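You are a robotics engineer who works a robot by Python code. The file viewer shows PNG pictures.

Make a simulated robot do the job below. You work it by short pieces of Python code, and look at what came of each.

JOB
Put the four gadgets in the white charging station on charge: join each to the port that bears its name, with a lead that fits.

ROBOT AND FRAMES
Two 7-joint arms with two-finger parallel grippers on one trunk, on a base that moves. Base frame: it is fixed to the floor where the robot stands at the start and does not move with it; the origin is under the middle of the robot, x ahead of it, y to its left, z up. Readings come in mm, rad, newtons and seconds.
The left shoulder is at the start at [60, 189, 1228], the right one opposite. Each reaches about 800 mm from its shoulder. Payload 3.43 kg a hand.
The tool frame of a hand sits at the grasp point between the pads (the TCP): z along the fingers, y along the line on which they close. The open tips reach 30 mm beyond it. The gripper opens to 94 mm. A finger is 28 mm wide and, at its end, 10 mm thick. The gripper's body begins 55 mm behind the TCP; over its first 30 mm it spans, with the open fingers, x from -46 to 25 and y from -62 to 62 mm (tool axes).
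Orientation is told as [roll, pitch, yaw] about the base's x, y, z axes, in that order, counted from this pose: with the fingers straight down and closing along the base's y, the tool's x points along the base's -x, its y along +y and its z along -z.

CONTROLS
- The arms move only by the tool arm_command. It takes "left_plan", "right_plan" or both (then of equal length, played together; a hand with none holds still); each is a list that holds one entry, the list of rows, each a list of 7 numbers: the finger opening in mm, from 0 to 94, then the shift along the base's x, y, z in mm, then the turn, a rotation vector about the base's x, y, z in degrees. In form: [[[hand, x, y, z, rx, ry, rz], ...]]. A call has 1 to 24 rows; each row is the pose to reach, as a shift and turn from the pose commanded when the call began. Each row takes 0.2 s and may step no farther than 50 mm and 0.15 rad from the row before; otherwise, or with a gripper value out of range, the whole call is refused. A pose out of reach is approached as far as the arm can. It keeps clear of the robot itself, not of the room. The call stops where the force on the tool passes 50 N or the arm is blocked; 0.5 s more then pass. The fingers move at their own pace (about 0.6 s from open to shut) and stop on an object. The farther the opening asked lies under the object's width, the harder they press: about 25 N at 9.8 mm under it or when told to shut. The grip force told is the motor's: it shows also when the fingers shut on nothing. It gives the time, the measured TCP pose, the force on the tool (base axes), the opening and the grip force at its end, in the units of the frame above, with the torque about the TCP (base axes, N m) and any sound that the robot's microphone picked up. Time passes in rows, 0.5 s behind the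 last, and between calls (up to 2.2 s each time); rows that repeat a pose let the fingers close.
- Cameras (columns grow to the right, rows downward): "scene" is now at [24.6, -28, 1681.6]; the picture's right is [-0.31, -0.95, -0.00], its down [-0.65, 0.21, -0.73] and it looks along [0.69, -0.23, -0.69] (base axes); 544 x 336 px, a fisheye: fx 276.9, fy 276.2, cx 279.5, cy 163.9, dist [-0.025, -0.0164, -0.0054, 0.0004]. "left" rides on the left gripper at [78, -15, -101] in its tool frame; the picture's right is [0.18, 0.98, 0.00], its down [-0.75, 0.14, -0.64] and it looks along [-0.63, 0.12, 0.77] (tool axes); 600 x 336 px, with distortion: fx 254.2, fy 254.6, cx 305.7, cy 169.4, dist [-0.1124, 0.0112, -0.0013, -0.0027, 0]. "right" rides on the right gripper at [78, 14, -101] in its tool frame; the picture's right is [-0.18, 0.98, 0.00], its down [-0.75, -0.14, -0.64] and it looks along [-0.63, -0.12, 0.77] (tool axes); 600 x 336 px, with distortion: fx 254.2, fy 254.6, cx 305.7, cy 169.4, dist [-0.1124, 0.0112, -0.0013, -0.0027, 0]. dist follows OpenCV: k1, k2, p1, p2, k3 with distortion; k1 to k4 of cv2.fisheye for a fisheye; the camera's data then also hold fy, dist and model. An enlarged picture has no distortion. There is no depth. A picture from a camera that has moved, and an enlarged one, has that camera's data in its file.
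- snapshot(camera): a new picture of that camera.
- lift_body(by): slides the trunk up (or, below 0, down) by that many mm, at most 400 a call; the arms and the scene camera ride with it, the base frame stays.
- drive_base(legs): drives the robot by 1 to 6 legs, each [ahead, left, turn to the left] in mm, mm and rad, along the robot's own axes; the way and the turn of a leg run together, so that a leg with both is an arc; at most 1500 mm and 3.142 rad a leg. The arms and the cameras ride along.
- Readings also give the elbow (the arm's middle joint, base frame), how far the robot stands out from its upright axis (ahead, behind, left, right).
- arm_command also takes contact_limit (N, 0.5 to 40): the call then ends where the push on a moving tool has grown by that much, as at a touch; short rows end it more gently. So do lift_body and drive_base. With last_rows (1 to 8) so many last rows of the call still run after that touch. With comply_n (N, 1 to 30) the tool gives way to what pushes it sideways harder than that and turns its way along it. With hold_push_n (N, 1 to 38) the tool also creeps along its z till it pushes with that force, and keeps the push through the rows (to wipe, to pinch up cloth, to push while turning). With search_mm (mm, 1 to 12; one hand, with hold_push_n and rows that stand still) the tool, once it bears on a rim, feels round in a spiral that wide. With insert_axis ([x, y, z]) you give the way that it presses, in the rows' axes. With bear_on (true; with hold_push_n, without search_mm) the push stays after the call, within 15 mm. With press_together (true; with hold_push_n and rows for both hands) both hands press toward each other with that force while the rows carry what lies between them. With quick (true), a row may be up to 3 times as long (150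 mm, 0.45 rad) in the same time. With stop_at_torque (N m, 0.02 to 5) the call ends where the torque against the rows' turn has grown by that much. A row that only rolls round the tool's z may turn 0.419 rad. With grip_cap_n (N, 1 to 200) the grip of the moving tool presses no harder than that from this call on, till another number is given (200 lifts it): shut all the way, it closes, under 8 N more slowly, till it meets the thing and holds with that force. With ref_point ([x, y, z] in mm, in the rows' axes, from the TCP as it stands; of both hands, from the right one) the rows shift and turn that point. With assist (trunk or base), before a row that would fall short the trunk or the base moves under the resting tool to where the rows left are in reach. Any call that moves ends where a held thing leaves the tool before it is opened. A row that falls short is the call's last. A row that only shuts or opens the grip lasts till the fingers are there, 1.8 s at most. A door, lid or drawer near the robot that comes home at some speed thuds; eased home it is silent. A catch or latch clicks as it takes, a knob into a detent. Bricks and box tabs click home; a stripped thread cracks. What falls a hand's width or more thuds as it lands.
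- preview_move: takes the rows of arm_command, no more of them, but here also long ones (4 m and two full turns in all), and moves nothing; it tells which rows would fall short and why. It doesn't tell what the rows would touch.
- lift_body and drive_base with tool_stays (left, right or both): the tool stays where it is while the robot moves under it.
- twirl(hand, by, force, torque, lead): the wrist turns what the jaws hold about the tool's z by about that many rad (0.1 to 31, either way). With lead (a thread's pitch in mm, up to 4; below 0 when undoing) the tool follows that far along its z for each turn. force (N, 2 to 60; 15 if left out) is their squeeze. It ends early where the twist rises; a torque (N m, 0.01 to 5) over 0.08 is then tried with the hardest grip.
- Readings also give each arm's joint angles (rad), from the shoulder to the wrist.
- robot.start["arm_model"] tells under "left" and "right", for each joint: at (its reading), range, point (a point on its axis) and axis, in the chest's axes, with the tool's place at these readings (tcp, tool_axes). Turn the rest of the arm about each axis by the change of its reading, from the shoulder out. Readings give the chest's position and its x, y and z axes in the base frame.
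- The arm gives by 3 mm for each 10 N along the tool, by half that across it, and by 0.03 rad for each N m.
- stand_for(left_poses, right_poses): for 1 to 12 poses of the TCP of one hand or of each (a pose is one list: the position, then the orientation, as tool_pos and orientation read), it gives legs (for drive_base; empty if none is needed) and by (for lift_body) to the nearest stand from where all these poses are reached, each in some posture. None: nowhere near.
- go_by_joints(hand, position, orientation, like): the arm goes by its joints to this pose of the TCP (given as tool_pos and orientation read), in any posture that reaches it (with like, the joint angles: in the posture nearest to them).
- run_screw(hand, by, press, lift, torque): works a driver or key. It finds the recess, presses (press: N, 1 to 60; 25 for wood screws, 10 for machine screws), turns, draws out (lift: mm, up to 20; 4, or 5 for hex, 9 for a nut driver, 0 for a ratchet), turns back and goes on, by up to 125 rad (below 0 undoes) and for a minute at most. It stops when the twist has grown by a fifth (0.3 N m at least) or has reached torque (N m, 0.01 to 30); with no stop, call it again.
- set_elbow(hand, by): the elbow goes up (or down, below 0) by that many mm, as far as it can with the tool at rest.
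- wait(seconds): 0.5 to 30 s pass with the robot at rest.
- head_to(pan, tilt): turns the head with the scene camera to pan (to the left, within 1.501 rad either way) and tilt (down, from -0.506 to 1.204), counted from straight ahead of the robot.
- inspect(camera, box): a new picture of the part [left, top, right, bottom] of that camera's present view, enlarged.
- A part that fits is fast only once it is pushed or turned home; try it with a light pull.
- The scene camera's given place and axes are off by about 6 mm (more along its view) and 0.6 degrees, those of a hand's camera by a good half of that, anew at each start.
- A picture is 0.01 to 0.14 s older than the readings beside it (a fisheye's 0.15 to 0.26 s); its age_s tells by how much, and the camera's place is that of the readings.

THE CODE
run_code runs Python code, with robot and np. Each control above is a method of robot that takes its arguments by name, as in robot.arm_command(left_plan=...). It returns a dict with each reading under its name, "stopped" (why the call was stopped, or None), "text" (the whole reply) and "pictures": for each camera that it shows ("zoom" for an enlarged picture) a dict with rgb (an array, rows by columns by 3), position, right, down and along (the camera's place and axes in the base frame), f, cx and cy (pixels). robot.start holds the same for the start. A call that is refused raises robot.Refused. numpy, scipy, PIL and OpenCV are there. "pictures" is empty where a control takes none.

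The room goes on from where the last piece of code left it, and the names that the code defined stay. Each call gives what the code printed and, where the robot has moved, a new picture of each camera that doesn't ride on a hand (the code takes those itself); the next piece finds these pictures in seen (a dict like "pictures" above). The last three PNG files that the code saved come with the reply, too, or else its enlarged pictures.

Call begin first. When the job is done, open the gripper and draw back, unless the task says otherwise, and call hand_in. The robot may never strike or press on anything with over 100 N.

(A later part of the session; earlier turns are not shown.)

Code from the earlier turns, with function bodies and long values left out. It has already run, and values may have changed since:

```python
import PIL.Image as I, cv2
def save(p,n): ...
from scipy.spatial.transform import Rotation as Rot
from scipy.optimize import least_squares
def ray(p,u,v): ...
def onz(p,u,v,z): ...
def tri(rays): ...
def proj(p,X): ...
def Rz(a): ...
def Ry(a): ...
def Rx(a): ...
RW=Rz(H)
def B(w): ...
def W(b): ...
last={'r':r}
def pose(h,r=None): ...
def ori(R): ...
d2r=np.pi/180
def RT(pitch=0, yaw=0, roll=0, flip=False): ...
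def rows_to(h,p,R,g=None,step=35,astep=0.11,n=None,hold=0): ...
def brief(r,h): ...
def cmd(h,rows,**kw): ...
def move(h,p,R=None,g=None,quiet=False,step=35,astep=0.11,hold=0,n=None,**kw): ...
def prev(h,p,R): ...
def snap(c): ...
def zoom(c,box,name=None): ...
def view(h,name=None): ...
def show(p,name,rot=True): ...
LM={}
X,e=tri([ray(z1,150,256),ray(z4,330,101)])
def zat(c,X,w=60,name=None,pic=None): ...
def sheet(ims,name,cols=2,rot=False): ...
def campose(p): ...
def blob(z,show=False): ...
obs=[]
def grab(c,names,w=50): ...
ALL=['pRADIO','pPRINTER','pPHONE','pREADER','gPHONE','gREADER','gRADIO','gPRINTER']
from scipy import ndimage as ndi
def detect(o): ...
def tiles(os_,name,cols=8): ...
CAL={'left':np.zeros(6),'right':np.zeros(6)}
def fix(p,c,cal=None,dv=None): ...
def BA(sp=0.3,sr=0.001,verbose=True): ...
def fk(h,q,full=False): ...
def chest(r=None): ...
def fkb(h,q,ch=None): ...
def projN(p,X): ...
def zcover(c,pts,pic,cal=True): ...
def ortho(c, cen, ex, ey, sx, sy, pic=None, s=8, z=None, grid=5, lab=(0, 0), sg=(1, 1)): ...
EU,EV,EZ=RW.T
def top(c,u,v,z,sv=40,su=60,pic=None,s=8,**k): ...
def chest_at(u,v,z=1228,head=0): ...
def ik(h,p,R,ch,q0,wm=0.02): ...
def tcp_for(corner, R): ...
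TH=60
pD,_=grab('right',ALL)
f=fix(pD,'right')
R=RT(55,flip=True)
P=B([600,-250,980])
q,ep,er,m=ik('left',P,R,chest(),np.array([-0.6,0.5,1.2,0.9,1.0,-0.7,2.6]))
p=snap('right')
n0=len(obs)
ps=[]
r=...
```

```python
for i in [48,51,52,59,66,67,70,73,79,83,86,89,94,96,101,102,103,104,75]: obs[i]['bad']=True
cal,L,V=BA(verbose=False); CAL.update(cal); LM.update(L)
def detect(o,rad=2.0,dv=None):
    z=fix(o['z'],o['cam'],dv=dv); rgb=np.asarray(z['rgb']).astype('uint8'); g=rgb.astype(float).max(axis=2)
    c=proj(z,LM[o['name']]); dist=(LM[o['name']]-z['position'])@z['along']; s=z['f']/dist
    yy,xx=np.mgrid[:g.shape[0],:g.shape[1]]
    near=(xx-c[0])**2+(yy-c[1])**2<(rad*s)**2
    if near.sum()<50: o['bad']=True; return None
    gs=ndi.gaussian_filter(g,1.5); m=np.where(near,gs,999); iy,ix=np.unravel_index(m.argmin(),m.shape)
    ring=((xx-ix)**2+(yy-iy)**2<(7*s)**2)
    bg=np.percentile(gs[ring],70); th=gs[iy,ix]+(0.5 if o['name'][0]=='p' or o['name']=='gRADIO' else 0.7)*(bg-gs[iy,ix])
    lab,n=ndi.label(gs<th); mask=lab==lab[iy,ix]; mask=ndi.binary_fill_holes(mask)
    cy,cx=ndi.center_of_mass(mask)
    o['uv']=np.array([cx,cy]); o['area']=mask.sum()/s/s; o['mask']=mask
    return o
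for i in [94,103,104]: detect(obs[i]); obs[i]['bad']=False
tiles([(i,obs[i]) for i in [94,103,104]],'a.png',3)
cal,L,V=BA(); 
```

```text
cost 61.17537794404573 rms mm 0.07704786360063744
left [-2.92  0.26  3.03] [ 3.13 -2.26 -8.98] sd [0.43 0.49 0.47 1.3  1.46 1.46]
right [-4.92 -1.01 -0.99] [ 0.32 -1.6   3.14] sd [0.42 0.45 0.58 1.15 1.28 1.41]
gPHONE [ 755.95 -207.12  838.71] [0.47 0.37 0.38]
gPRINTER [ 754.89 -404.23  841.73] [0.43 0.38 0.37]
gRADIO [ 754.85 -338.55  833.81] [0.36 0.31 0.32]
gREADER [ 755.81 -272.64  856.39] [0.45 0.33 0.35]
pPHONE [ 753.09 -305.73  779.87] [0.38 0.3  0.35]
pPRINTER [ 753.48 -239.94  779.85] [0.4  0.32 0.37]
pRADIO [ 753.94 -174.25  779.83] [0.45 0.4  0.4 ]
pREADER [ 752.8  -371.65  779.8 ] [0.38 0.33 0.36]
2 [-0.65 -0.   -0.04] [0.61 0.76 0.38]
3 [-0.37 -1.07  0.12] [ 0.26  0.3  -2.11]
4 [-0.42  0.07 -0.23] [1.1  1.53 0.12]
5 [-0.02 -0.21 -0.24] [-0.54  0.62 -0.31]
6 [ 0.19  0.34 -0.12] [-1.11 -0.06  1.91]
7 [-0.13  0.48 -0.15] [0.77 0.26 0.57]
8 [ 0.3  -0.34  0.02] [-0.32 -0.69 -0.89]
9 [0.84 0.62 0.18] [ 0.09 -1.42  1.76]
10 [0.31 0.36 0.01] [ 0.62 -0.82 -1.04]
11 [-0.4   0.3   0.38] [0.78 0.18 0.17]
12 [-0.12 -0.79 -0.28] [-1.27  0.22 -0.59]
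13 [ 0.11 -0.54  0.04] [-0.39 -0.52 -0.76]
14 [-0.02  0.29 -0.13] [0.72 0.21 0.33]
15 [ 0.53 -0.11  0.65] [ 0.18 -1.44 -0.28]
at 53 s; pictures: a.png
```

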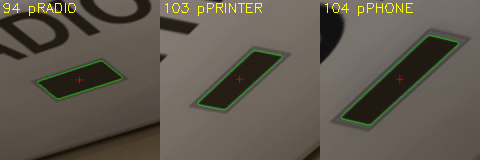

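```python
CAL.update(cal); LM.update(L)
CN=np.array([-11.5,0,27.5])
def corner(h='left'):
    p,R=pose(h); return W(p+R@CN)
def mc(w,R=None,h='left',**k):
    if R is None: R=pose(h)[1]
    r=move(h,tcp_for(B(w),R),R,quiet=True,**k); rep(h); return r
def rep(h='left'):
    r=last['r']; p,R=pose(h); e=Rot.from_matrix(RW.T@R@RT(TH,flip=True).T@RW).as_euler('xyz')/d2r
    print('corner',corner(h),'rel rpy',e,'F',W(r[h+'_wrist_force']),'w',r[h+'_gripper_width'],'gf',r[h+'_grasp_force'],'stop',r['stopped'])
    for l in r['text'].split('\n'):
        if not any(l.startswith(k) for k in ['clock','left_','right_','trunk travel','robot x','stands','chest','head pan','left joints allow','right joints allow']): print('   >',l)
RP=RT(TH,flip=True)
mc([680,-260,880],RP,g=30)
mc([718,-215,790],RP,hold=1); print(last['r']['left_joint angles'])
p=snap('left'); save(p,'a.png')
r=mc([718,-215,755],RP,contact_limit=3,step=2.5)
```

```text
corner [ 680.89 -259.75  878.22] rel rpy [ 0.   -0.1   0.32] F [0.02 0.1  0.7 ] w 29.7 gf 0.1 stop None
corner [ 716.13 -214.16  790.51] rel rpy [ 0.   -0.05 -0.25] F [-1.06 -0.21  0.3 ] w 29.7 gf 0.1 stop None
[-0.56, 0.555, 1.166, 0.895, 0.873, -0.641, 2.681]
corner [ 717.76 -213.65  763.81] rel rpy [ 0.   -0.05 -0.25] F [ 0.1  -0.53  0.4 ] w 29.6 gf 0.0 stop stopped in row 14 (left hand): the force on the tool changed by as much as was asked; the commanded pose now lies on the row's line, as far along as the tool got
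   > stopped in row 14 (left hand): the force on the tool changed by as much as was asked; the commanded pose now lies on the row's line, as far along as the tool got
at 60 s; pictures: scene, a.png
```

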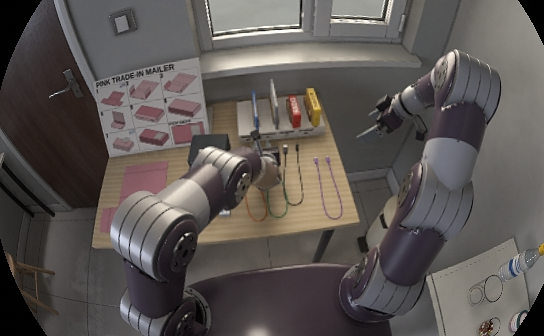

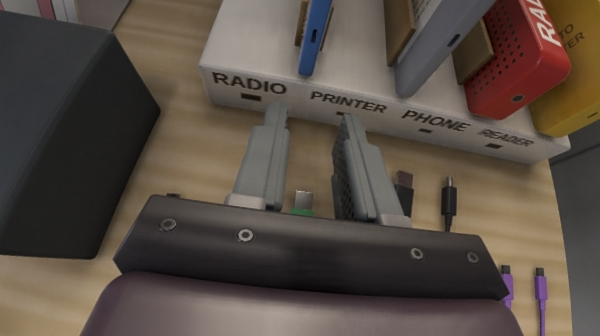

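```python
f=fix(pD,'right'); print([W(onz(f,*q,761)) for q in [(82,10),(100,70)]])
OBS=(B([670,-545,820]),RT(50,yaw=72))
prev('right',*OBS)
r=move('right',*OBS,hold=1); print(r['right_joint angles'])
p=snap('right'); show(p,'a.png')
def side(c,u,v,z,su=60,sz=40,pic=None,s=10,**k): # plane v=const, seen from the right: image right = +u
    return ortho(c,B([u,v,z]),EU,EZ,su,sz,pic,s,lab=(u,z),**k)[0]
I.fromarray(side('right',700,-230,785,120,70,pic=p,s=8)).save('b.png')
```

```text
[array([ 671.04, -467.61,  761.  ]), array([ 743.35, -466.67,  761.  ])]
right hand would fall short: row 3, 4, 5, 6 (row 3: joint 6 at its end (1 is at the shoulder); short by 17.0 mm and 0.052 rad; another posture of the arm reaches the last pose; with assist the robot looks for a place from which the rows are in reach)
right W [ 627.02 -526.64  909.1 ] rpy [  1.43 -37.47  57.35] F [-0.63  0.42  1.1 ] w 94.0 gf 0.1 stop None
   > right hand out of reach, approached as far as the arm can: row 2 (row 2: joint 6 at its end (1 is at the shoulder); short by 4.0 mm and 0.017 rad)
   > right joints allow a turn about the tool's z of: [5.061, -0.698]
[0.592, 0.784, 0.061, 1.567, 0.831, 0.967, -2.173]
at 62 s; pictures: scene, a.png, b.png
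```

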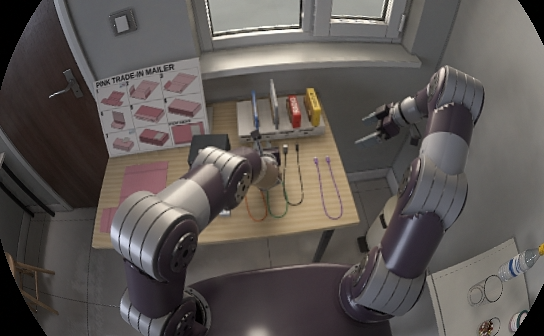

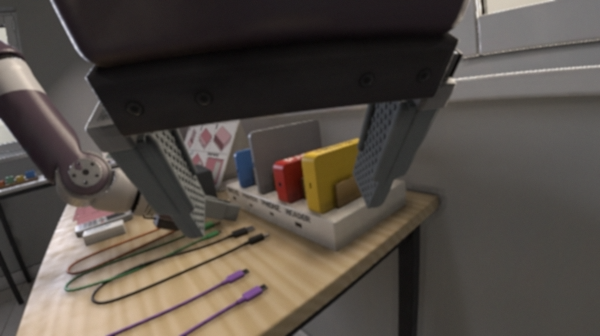

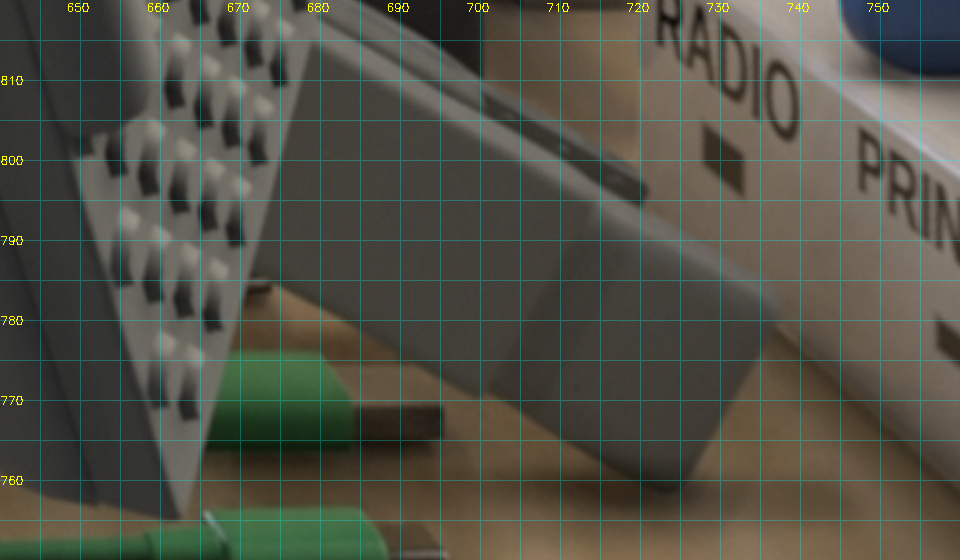

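```python
mc([700,-215,800],RP)
move('right',B([600,-600,980]),RT(35,yaw=55))
R=RT(45,yaw=65); P=B([600,-610,980])
q,ep,er,m=ik('right',P,R,chest(),np.array([0.6,0.7,0.3,1.4,-2.2,-1.0,0.9])); print(q,ep,er,m)
q1=np.array(last['r']['right_joint angles'])
for s in np.linspace(0,1,6): print(W(fkb('right',q1+(q-q1)*s)[0]))
q2,ep,er,m=ik('right',*OBS,chest(),q); print(q2,ep,er,m)
```

```text
corner [ 700.26 -216.85  798.13] rel rpy [-0.32  0.18  0.29] F [-0.29 -0.45  0.  ] w 29.7 gf 0.0 stop None
right W [ 624.05 -532.18  912.9 ] rpy [  0.8  -37.24  57.3 ] F [ 0.52 -0.5   0.  ] w 94.0 gf 0.0 stop None
   > right hand out of reach, approached as far as the arm can: row 1 (row 1: joint 3, 6 at its end (1 is at the shoulder); short by 19.0 mm and 0.0 rad)
   > right joints allow a turn about the tool's z of: [5.061, -0.698]
[ 0.79  0.77  0.19  1.15 -2.41 -1.42  0.95] 0.0036094242147921463 0.00020602240786054732 0.45650469437989516
[ 621.23 -531.63  913.12]
[ 616.94 -682.38  890.66]
[ 673.14 -776.72  957.91]
[ 733.3  -750.06 1024.22]
[ 716.98 -658.84 1020.77]
[ 599.96 -609.97  980.03]
[ 0.62  1.25  0.17  0.85 -2.29 -1.34  0.86] 0.003922014157029629 0.00018764403318207592 0.5701836750851421
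at 64 s; pictures: scene
```

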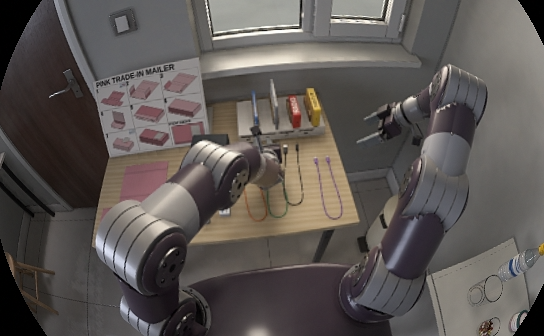

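```python
r=robot.go_by_joints(hand='right',position=list(P),orientation=ori(R),like=list(q)); last['r']=r; brief(r,'right'); print(r['right_joint angles'])
OBS=(B([690,-530,815]),RT(48,yaw=76))
r=move('right',*OBS,hold=1); print(r['right_joint angles'])
p=snap('right'); show(p,'a.png'); print(W(p['position']))
```

```text
right W [ 601.25 -608.99  980.3 ] rpy [  0.   -45.15  64.92] F [-0.33 -0.14  0.1 ] w 94.0 gf 0.1 stop None
[0.792, 0.867, -0.087, 1.318, -2.405, -1.424, 0.956]
right W [ 688.52 -532.92  814.5 ] rpy [ -0.23 -47.9   76.26] F [0.53 0.1  0.4 ] w 94.0 gf 0.0 stop None
   > right joints allow a turn about the tool's z of: [2.094, -3.84]
[0.569, 1.365, -0.066, 0.895, -2.34, -1.368, 0.899]
[ 642.29 -652.63  825.9 ]
at 69 s; pictures: scene, a.png
```

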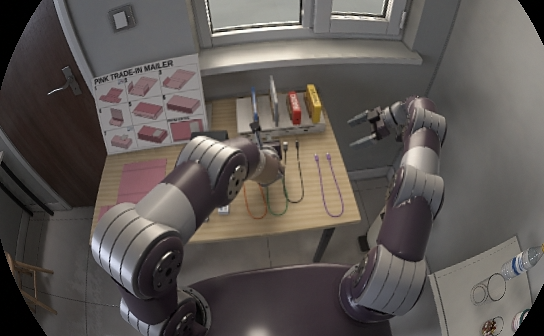

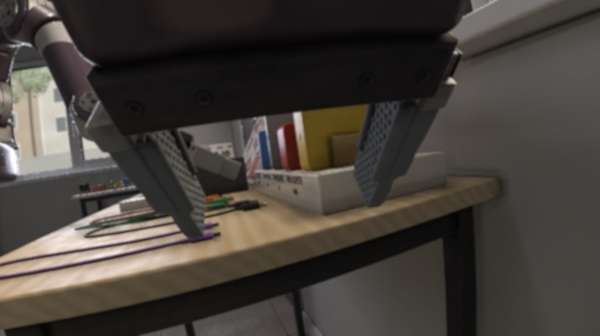

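```python
def settle(w,R,h='left',tol=0.3,it=5,atol=0.15,verbose=True,**k):
    for i in range(it):
        p,Rc=pose(h); e=np.array(w)-corner(h); ea=Rot.from_matrix(R@Rc.T).magnitude()/d2r
        if np.linalg.norm(e)<tol and ea<atol: break
        r=move(h,tcp_for(B(w),R),R,quiet=True,**k)
        if verbose: print('  err',np.array(w)-corner(h),round(Rot.from_matrix(R@pose(h)[1].T).magnitude()/d2r,2))
        if r['stopped']: break
    rep(h)
Rg=RT(TH,yaw=-0.5,flip=True)
mc([669.3,-218.7,785],Rg,g=30)
settle([669.3,-218.7,778],Rg)
p=snap('left'); save(p,'a.png')
I.fromarray(top('left',678,-219,768.5,60,60,pic=p,s=12)).save('b.png')
```

```text
corner [ 670.09 -218.32  785.63] rel rpy [-0.09  0.18 -0.4 ] F [ 0.44  1.24 -0.2 ] w 29.7 gf 0.1 stop None
  err [ 0.69  1.69 -0.02] 0.19
  err [-0.16 -0.51 -0.19] 0.42
  err [-0.22 -0.5  -0.51] 0.26
  err [0.05 0.11 1.31] 0.21
  err [-0.   -0.18  0.81] 0.21
corner [ 669.3  -218.52  777.19] rel rpy [-0.06  0.01 -0.29] F [0.13 0.69 0.  ] w 29.7 gf 0.0 stop None
at 73 s; pictures: scene, a.png, b.png
```

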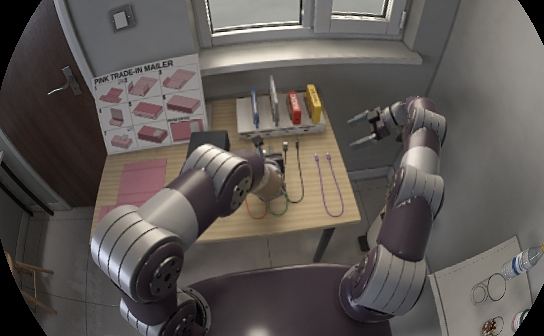

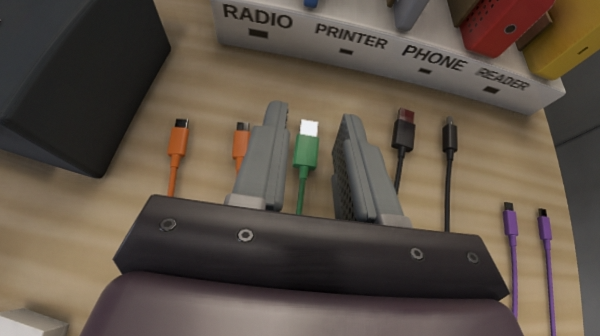

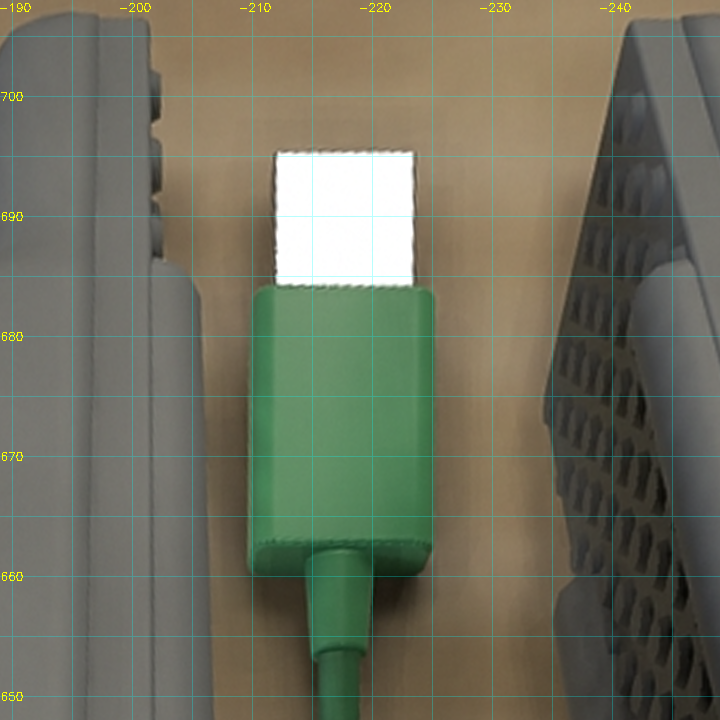

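```python
r=mc([668.6,-218.5,760],Rg,contact_limit=3,step=2)
r=cmd('left',[[0,0,0,0.2,0,0,0]]*4); rep()
p=snap('left'); save(p,'a.png')
I.fromarray(top('left',678,-219,766.8,60,60,pic=p,s=12)).save('b.png')
I.fromarray(side('right',680,-225,775,80,40,s=10)).save('c.png')
```

```text
corner [ 667.65 -218.1   763.27] rel rpy [ 0.    0.07 -0.65] F [-0.06 -0.29  0.3 ] w 29.7 gf 0.0 stop stopped in row 9 (left hand): the force on the tool changed by as much as was asked; the commanded pose now lies on the row's line, as far along as the tool got
   > stopped in row 9 (left hand): the force on the tool changed by as much as was asked; the commanded pose now lies on the row's line, as far along as the tool got
corner [ 670.28 -218.15  763.57] rel rpy [ 0.06  0.07 -0.61] F [-0.04 -0.2  -0.5 ] w 14.3 gf 25.5 stop None
at 77 s; pictures: scene, a.png, b.png, c.png
```

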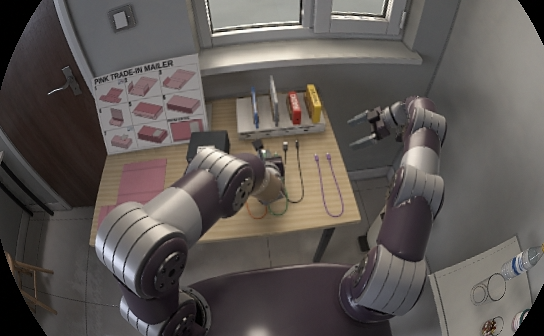

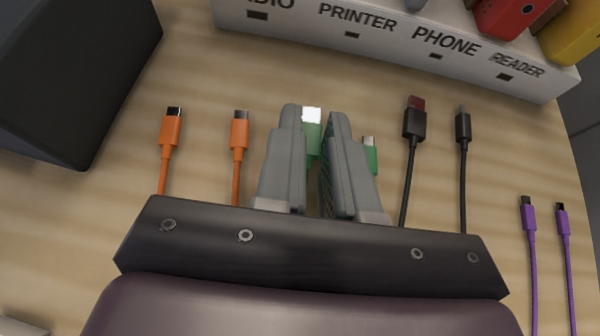

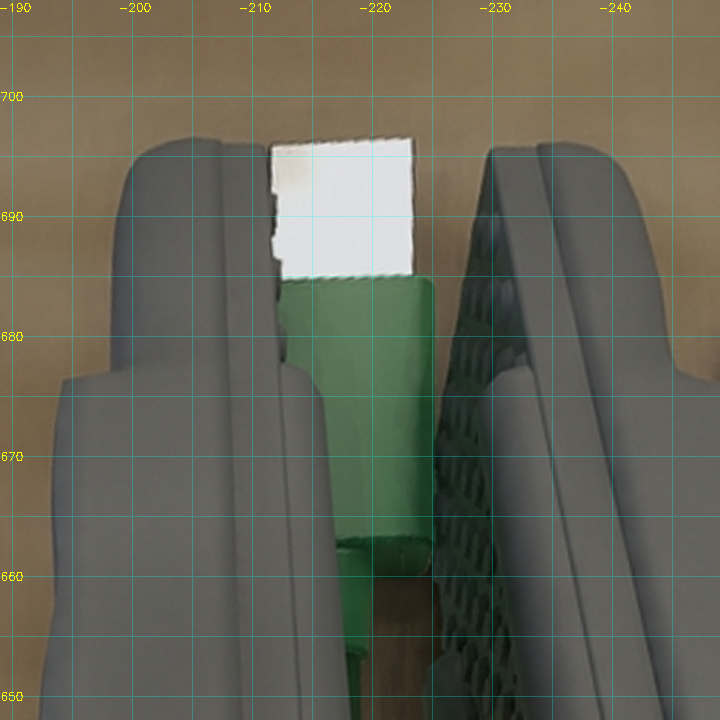

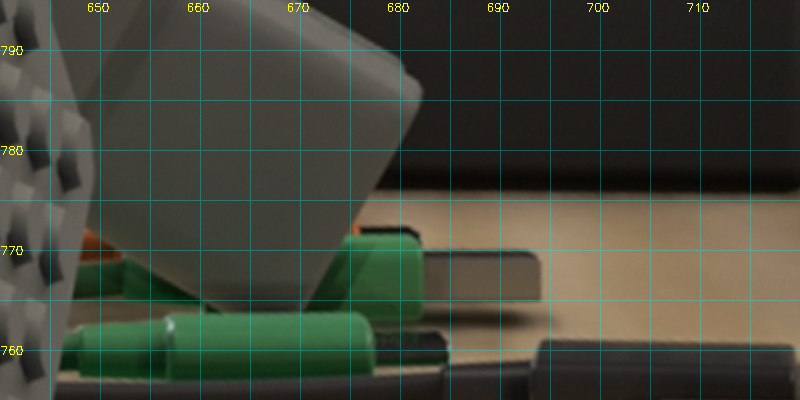

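```python
mc([675,-218.5,790],Rg,hold=1)
tipw=corner()+[25,0,1]
pl=snap('left'); pr=snap('right')
def zpt(c,X,span=40,pic=None):
    pic=pic or snap(c); pf=fix(pic,c); u,v=proj(pf,X); d=(X-pf['position'])@pf['along']; w=span*pic['f']/d; h=w*332/600
    return fix(zoom(c,[u-w/2,v-h/2,u+w/2,v+h/2]),c)
def up2(z,rot=False,k=2):
    a=np.asarray(z['rgb'] if isinstance(z,dict) else z).astype('uint8'); a=cv2.resize(a,None,fx=k,fy=k,interpolation=cv2.INTER_CUBIC); return a[::-1,::-1].copy() if rot else a
zl=zpt('left',B(tipw-[8,0,0]),55,pl); zr=zpt('right',B(tipw-[12,0,0]),70,pr)
I.fromarray(up2(zl)).save('a.png'); I.fromarray(up2(zr,True)).save('b.png')
```

```text
corner [ 673.82 -217.32  789.32] rel rpy [ 0.06  0.24 -0.67] F [0.54 0.71 0.6 ] w 14.3 gf 25.0 stop None
at 77 s; pictures: scene, a.png, b.png
```

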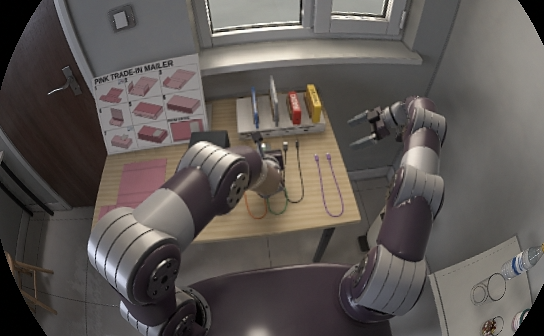

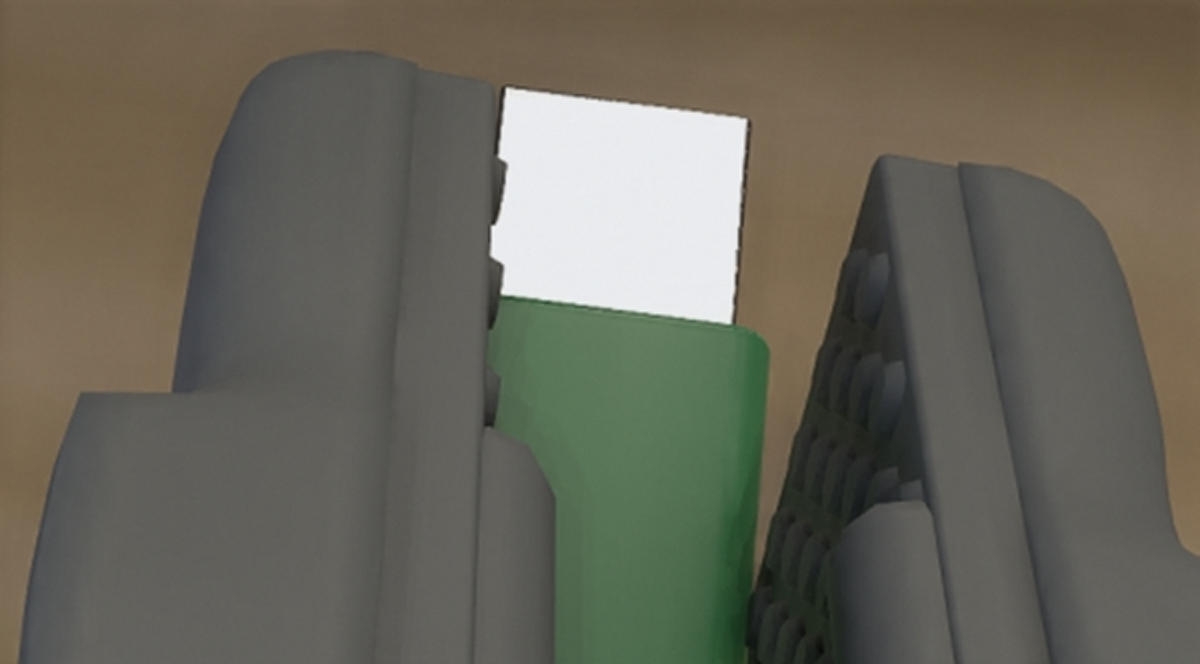

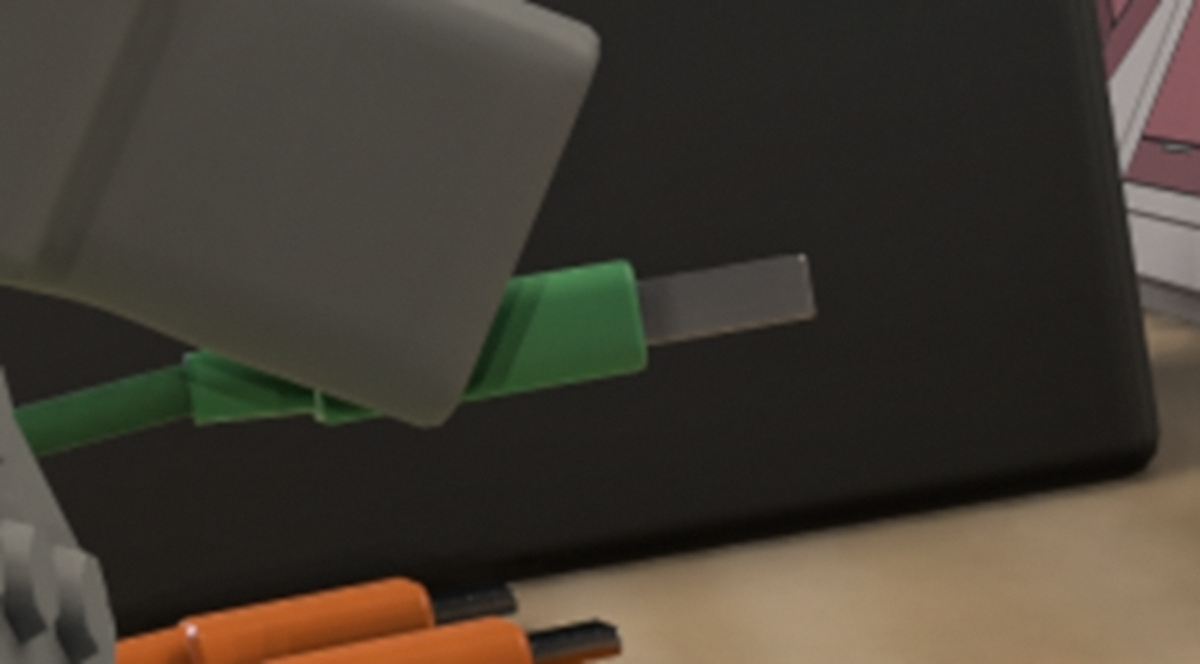

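```python
mc([680,-225,820],Rg)
mc([705,-371.6,820],Rg,step=20)
mc([715,-371.6,780],Rg,step=15,hold=1)
pl=snap('left'); pr=snap('right'); save(pl,'a.png'); show(pr,'b.png')
zs=zoom('scene',[225,105,355,235],'c.png')
```

```text
corner [ 679.51 -227.52  820.38] rel rpy [ 0.14 -0.28 -0.18] F [ 1.22 -0.03 -0.3 ] w 14.3 gf 25.2 stop None
corner [ 705.82 -370.51  819.74] rel rpy [-0.17 -0.16 -0.55] F [ 0.45  0.22 -0.7 ] w 14.3 gf 24.7 stop None
corner [ 714.37 -370.5   780.74] rel rpy [-0.23 -0.16 -0.53] F [-0.47  0.19 -0.7 ] w 14.3 gf 24.8 stop None
at 82 s; pictures: scene, a.png, b.png, c.png
```

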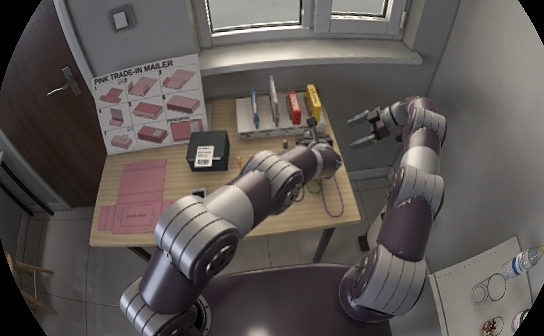

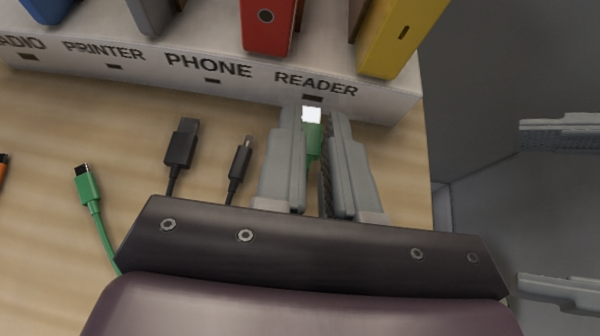

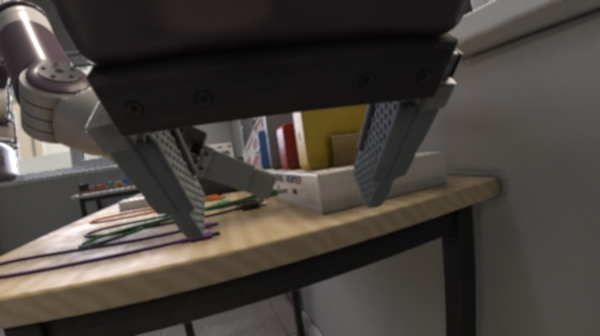

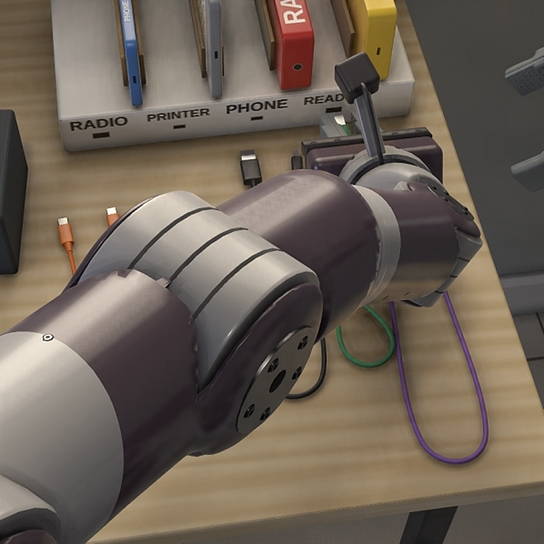

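```python
def viewfix(c,pic,names,verbose=True,rad=2.5,name=None):
    os_=[]
    for n in names:
        z=zat(c,LM[n],50,pic=fix(pic,c)); o=dict(cam=c,name=n,z=z); 
        if detect(o,rad) is not None: os_.append(o)
    def res(x):
        dv=x*[1,1,1,.001,.001,.001]; out=[]
        for o in os_:
            z=fix(o['z'],c,dv=dv); out+=list((proj(z,LM[o['name']])-o['uv'])/z['f']*((LM[o['name']]-z['position'])@z['along'])/(0.08 if o['name'][0]=='p' or o['name']=='gRADIO' else 0.25))
        return np.r_[out,x[:3]/0.6,x[3:]/1.5]
    s=least_squares(res,np.zeros(6),loss='soft_l1'); dv=s.x*[1,1,1,.001,.001,.001]
    if verbose: print(c,'dv',s.x,'res',res(s.x)[:-6])
    if name: tiles(list(enumerate(os_)),name,len(os_))
    return dv,os_
def shift(z,dv):
    t,Rc=campose(z); R2=Rot.from_rotvec(dv[3:]).as_matrix()@Rc; q=dict(z); q['position']=t+dv[:3]; q['right'],q['down'],q['along']=R2.T; return q
dl,ol=viewfix('left',pl,['pPRINTER','pPHONE','pREADER','gRADIO']); dr,or_=viewfix('right',pr,['pPHONE','pREADER'])
tiles(list(enumerate(ol+or_)),'c.png',6)
X=B(corner()+[26,0,1])
zl=shift(zpt('left',X,55,pl),dl); zr=shift(zpt('right',X,60,pr),dr)
I.fromarray(up2(zl)).save('a.png'); I.fromarray(up2(zr,True)).save('b.png')
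```

```text
Traceback (most recent call last):
  File "code36", line 18, in <module>
    dl,ol=viewfix('left',pl,['pPRINTER','pPHONE','pREADER','gRADIO']); dr,or_=viewfix('right',pr,['pPHONE','pREADER'])
          ~~~~~~~^^^^^^^^^^^^^^^^^^^^^^^^^^^^^^^^^^^^^^^^^^^^^^^^^^^^
  File "code36", line 5, in viewfix
    z=zat(c,LM[n],50,pic=fix(pic,c)); o=dict(cam=c,name=n,z=z);
  File "code13", line 10, in zat
    return zoom(c,[u-w/2,v-h/2,u+w/2,v+h/2],name)
  File "code9", line 48, in zoom
    p=robot.inspect(camera=c,box=[float(x) for x in box])['pictures']['zoom']
      ~~~~~~~~~~~~~^^^^^^^^^^^^^^^^^^^^^^^^^^^^^^^^^^^^^^
Refused: -1.604926089850002 is not a number from 0 to 336
at 82 s; pictures: 255_zoom.png, 256_zoom.png, 257_zoom.png
```

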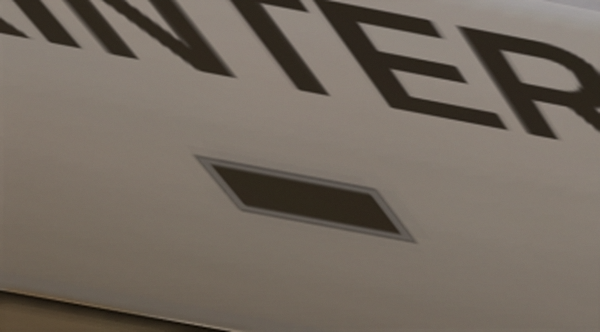

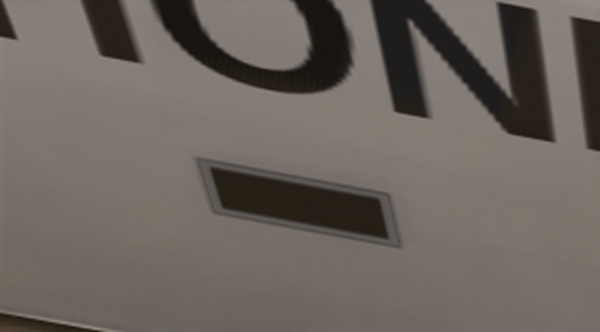

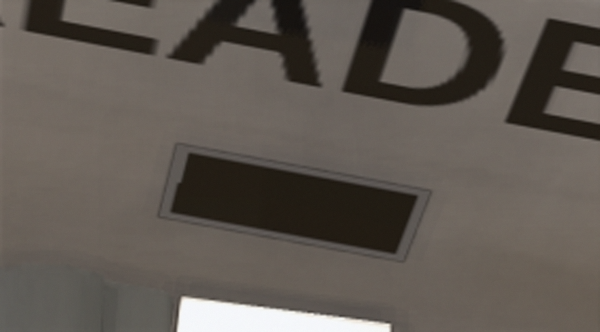

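```python
def zoom(c,box,name=None):
    Wd,Ht=(600,336) if c!='scene' else (544,336)
    b=[float(x) for x in box]
    for i,m in ((0,Wd),(1,Ht)):
        s=max(0,-b[i])-max(0,b[i+2]-m); b[i]=max(0,b[i]+s); b[i+2]=min(m,b[i+2]+s)
    p=robot.inspect(camera=c,box=b)['pictures']['zoom']
    if name: save(p,name)
    return p
dl,ol=viewfix('left',pl,['pPRINTER','pPHONE','pREADER','gRADIO']); dr,or_=viewfix('right',pr,['pPHONE','pREADER'])
tiles(list(enumerate(ol+or_)),'c.png',6)
X=B(corner()+[26,0,1])
zl=shift(zpt('left',X,55,pl),dl); zr=shift(zpt('right',X,60,pr),dr)
I.fromarray(up2(zl)).save('a.png'); I.fromarray(up2(zr,True)).save('b.png')
```

```text
left dv [ 1.44  0.41  0.5  -1.35 -2.59  0.63] res [-0.01  0.25  0.19 -0.36  0.52 -0.23 -0.89  0.16]
right dv [ 0.6  -0.13  0.56 -0.24 -0.44  0.31] res [ 0.63 -0.78 -0.79  1.03]
at 82 s; pictures: c.png, a.png, b.png
```

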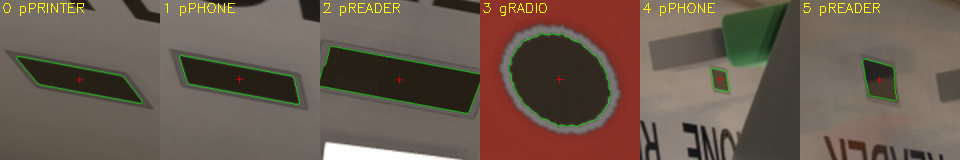

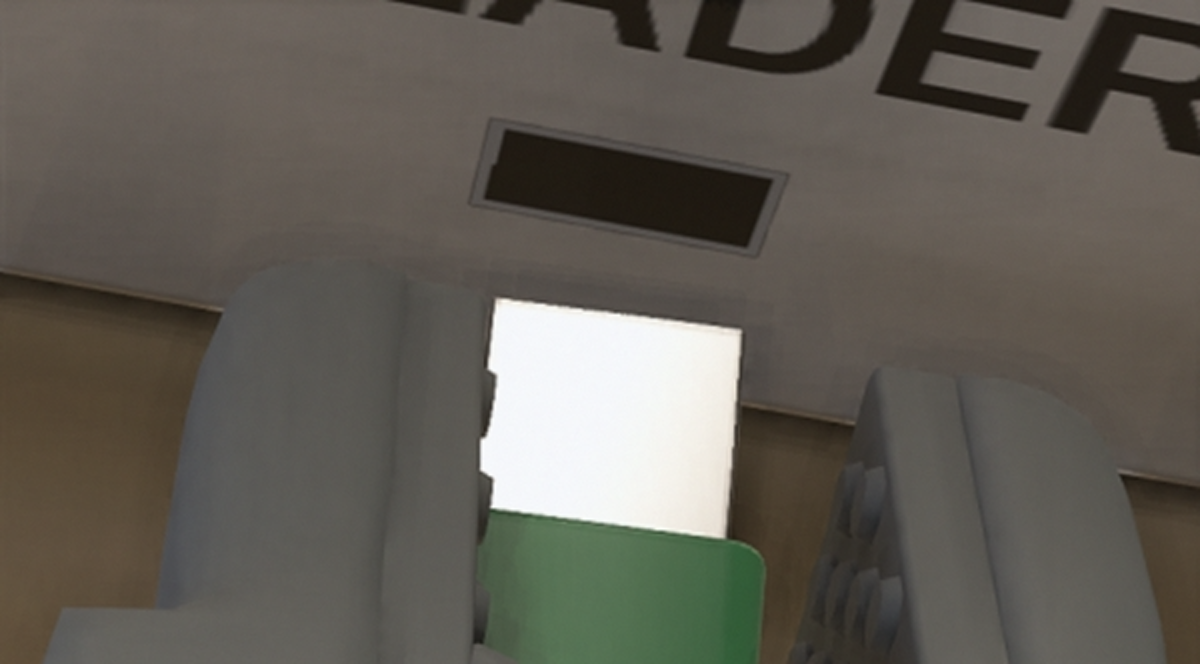

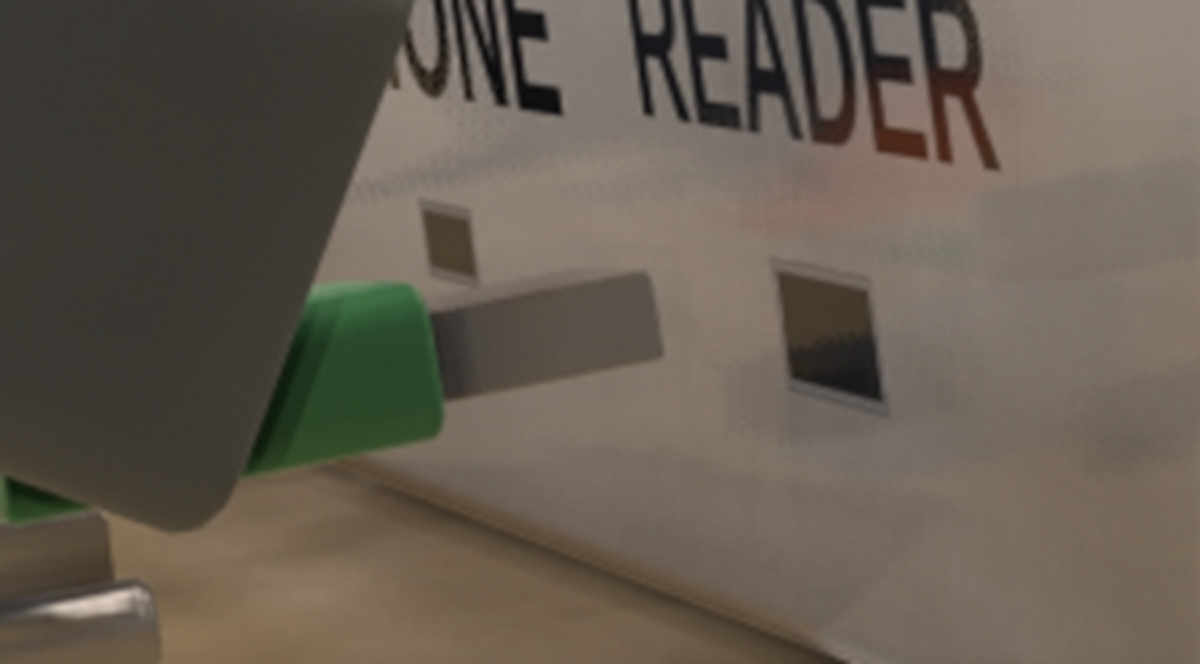

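```python
def un2(z,q,rot=False,k=2):
    h,w=z['rgb'].shape[:2]; x,y=q
    if rot: x,y=w*k-1-x,h*k-1-y
    return np.array([(x+.5)/k-.5,(y+.5)/k-.5])
DIM={'A':dict(w=11.8,t=4.5,l=12.0,bw=15.5,bt=7.6,bl=22),'C':dict(w=8.25,t=2.4,l=6.7,bw=10.6,bt=6.0,bl=18),'B':dict(w=5.0,t=5.0,l=9,bw=9,bt=9,bl=22)}
def Rplug(a,base=None): 
    return RW@Rot.from_euler('xyz',np.array(a)*d2r).as_matrix()@(np.eye(3) if base is None else base)
def fitplug(cons,x0,base=None,prior=(5,5,5,10,10,10)):
    # cons: (zoom, rot, pixel, P) point  or (zoom, rot, pixel, P1, P2) on line
    def res(x):
        R=Rplug(x[3:],base); t=B(x[:3]); out=[]
        for cn in cons:
            z,rot,q=cn[:3]; uv=un2(z,q,rot); s=((t-z['position'])@z['along'])/z['f']
            a=proj(z,t+R@np.array(cn[3],float))
            if len(cn)==4: out+=list((a-uv)*s/0.1)
            else:
                b=proj(z,t+R@np.array(cn[4],float)); d=(b-a)/np.linalg.norm(b-a); out.append((d[0]*(uv-a)[1]-d[1]*(uv-a)[0])*s/0.1)
        return np.r_[out,(x-x0)/np.array(prior)]
    x0=np.array(x0,float); s=least_squares(res,x0); print('plug',s.x,'res',res(s.x)[:-6]*0.1)
    return s.x
def overlay(z,x,kind,rot=False,base=None,port=None):
    im=up2(z); D=DIM[kind]; R=Rplug(x[3:],base); t=B(x[:3])
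    def box(x0,x1,w,th,col):
        P=[t+R@np.array([a,b*w/2,c*th/2]) for a in(x0,x1) for b in(-1,1) for c in(-1,1)]
        Q=[(proj(z,p)+.5)*2-.5 for p in P]
        for i in range(8):
            for j in range(i):
                if bin(i^j).count('1')==1: cv2.line(im,tuple((Q[i]*8).astype(int)),tuple((Q[j]*8).astype(int)),col,1,cv2.LINE_AA,3)
    box(0,-D['l'],D['w'],D['t'],(255,0,0)); box(-D['l'],-D['l']-D['bl'],D['bw'],D['bt'],(0,255,255))
    if port is not None: cv2.drawMarker(im,tuple(((proj(z,port)+.5)*2).astype(int)),(255,255,0),cv2.MARKER_CROSS,20,1)
    return im[::-1,::-1].copy() if rot else im
w,t,l=5.9,2.25,12
cons=[(zl,0,(496,297),(0,w,t)),(zl,0,(742,328),(0,-w,t)),(zl,0,(728,538),(0,-w,t),(-l,-w,t)),
(zr,1,(648,271),(0,-w,t)),(zr,1,(664,356),(0,-w,-t)),(zr,1,(446,400),(0,-w,-t),(-l,-w,-t)),(zr,1,(432,315),(0,-w,t),(-l,-w,t)),(zr,1,(572,268),(0,w,t))]
x=fitplug(cons,list(corner()+[26,0,1])+[0,0,0]); print(W(LM['pREADER']),corner())
sheet([overlay(zl,x,'A',port=LM['pREADER']),overlay(zr,x,'A',True,port=LM['pREADER'])],'a.png',1)
```

```text
plug [ 741.76 -371.17  783.06   -3.92   -0.7     0.35] res [-0.22  0.01  0.13  0.11  0.04 -0.02  0.14 -0.01 -0.1   0.16 -0.15 -0.07  0.04]
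[ 752.8  -371.65  779.8 ] [ 714.37 -370.5   780.74]
at 82 s; pictures: a.png
```

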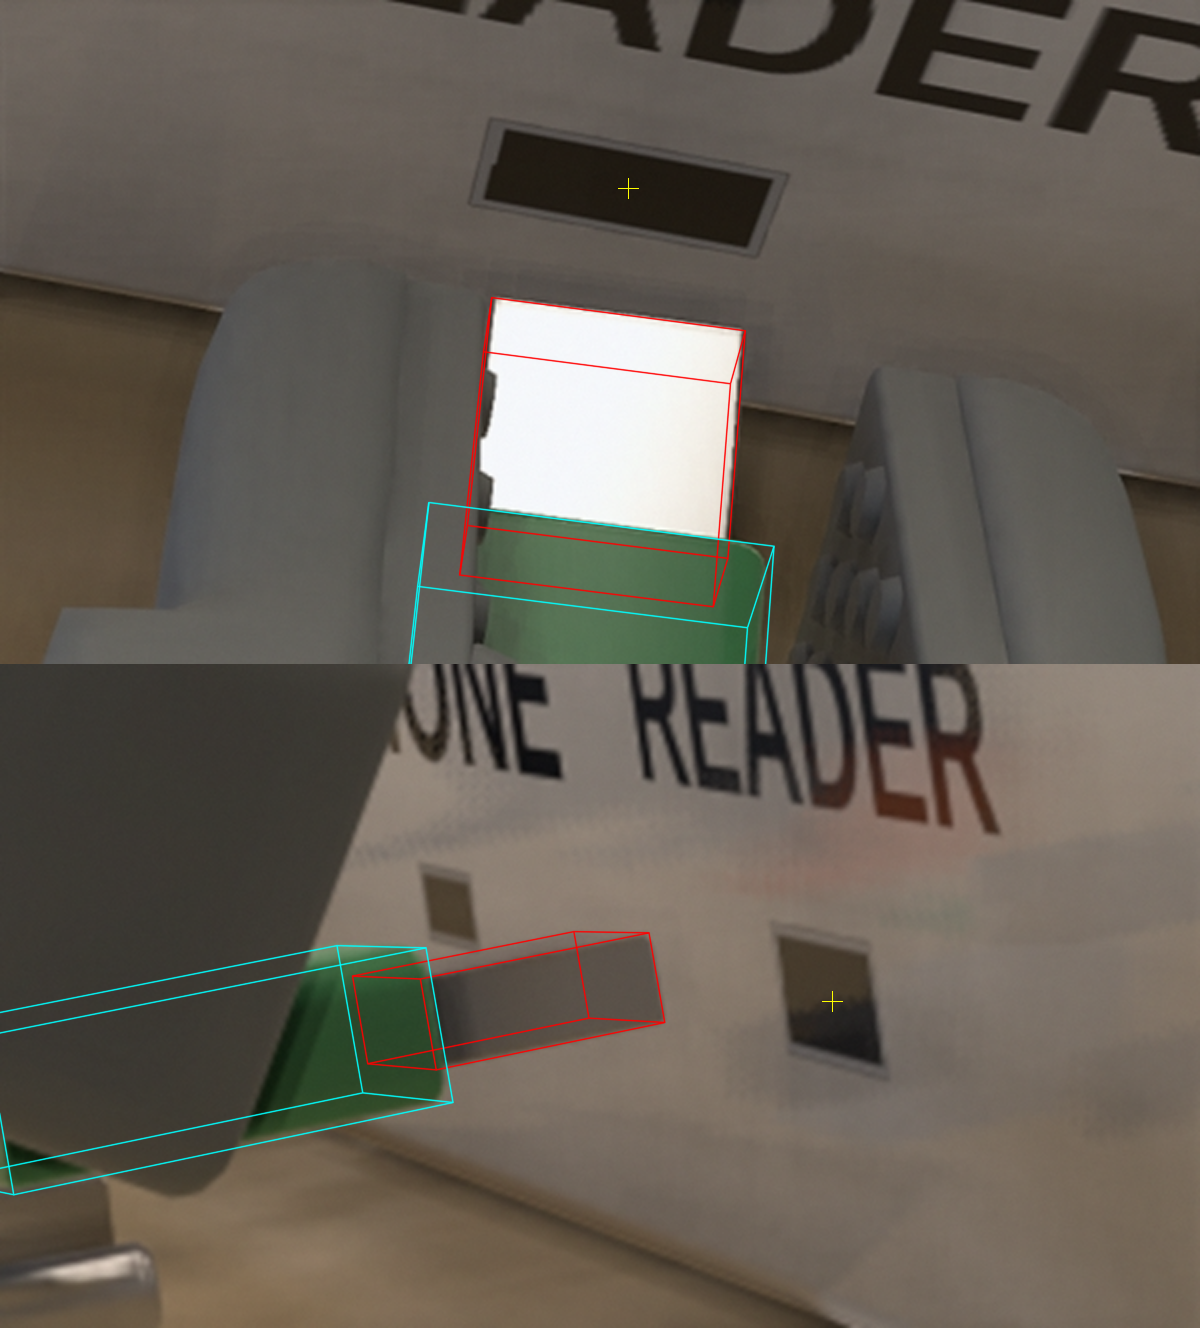

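```python
HP={}
def setplug(x,base=None):
    p,R=pose('left'); HP['t']=R.T@(B(x[:3])-p); HP['R']=R.T@Rplug(x[3:],base); HP['base']=base
def plug():
    p,R=pose('left'); b=np.eye(3) if HP['base'] is None else HP['base']
    return np.r_[W(p+R@HP['t']),Rot.from_matrix(RW.T@R@HP['R']@b.T).as_euler('xyz')/d2r]
def hand_for(x):
    R=Rplug(x[3:],HP['base'])@HP['R'].T; return B(x[:3])-R@HP['t'],R
def mp(x,quiet=False,**k):
    r=move('left',*hand_for(np.array(x,float)),quiet=True,**k)
    if not quiet: repp()
    return r
def repp():
    r=last['r']; print('plug',plug(),'F',W(r['left_wrist_force']),'w',r['left_gripper_width'],'gf',r['left_grasp_force'],'stop',bool(r['stopped']))
    for l in r['text'].split('\n'):
        if not any(l.startswith(k) for k in ['clock','left_','right_','trunk travel','robot x','stands','chest','head pan','left joints allow','right joints allow']): print('   >',l)
def servo(x,tol=0.25,it=6,**k):
    x=np.array(x,float)
    for i in range(it):
        r=mp(x,quiet=True,**k); e=x-plug(); print('  e',e)
        if r['stopped'] or (np.hypot(e[1],e[2])<tol and abs(e[0])<0.8 and abs(e[3:]).max()<0.5): break
    repp()
setplug(x)
PT=W(LM['pREADER']); YW=-0.33
servo([PT[0]-3,PT[1],PT[2],0,0,YW],contact_limit=4)
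def check(names_l,names_r,port,kind,spl=55,spr=60):
    global zl,zr,dl,dr
    pl=snap('left'); pr=snap('right')
    dl=viewfix('left',pl,names_l)[0] if names_l else np.zeros(6); dr=viewfix('right',pr,names_r)[0] if names_r else np.zeros(6)
    x=plug(); X=B(x[:3])
    zl=shift(zpt('left',X,spl,pl),dl); zr=shift(zpt('right',X,spr,pr),dr)
    sheet([overlay(zl,x,kind,base=HP['base'],port=LM[port]),overlay(zr,x,kind,True,base=HP['base'],port=LM[port])],'a.png',1)
check(['pPRINTER','pPHONE','gRADIO'],['pREADER'],'pREADER','A')
```

```text
e [ 0.44  0.82  0.38 -0.16 -0.45  0.24]
  e [-0.54 -0.99 -0.04 -0.15 -0.16 -0.32]
  e [ 0.73  0.79  1.05 -0.09  0.35  0.31]
  e [-0.81 -0.13 -0.9   0.38  0.29 -0.17]
  e [ 0.82 -1.3  -0.77 -0.28 -0.26  0.05]
  e [-0.27  1.68  0.29  0.14 -0.2  -0.12]
plug [ 750.08 -373.33  779.51   -0.14    0.2    -0.21] F [ 0.65 -0.33 -0.5 ] w 14.3 gf 24.9 stop False
left dv [ 0.42  0.02  0.01 -2.89 -0.44  0.55] res [ 0.02  0.41  0.42 -0.25 -0.43 -0.21]
right dv [-0.03  0.05  0.41  0.72 -0.1   0.08] res [0.02 0.07]
at 86 s; pictures: scene, a.png
```

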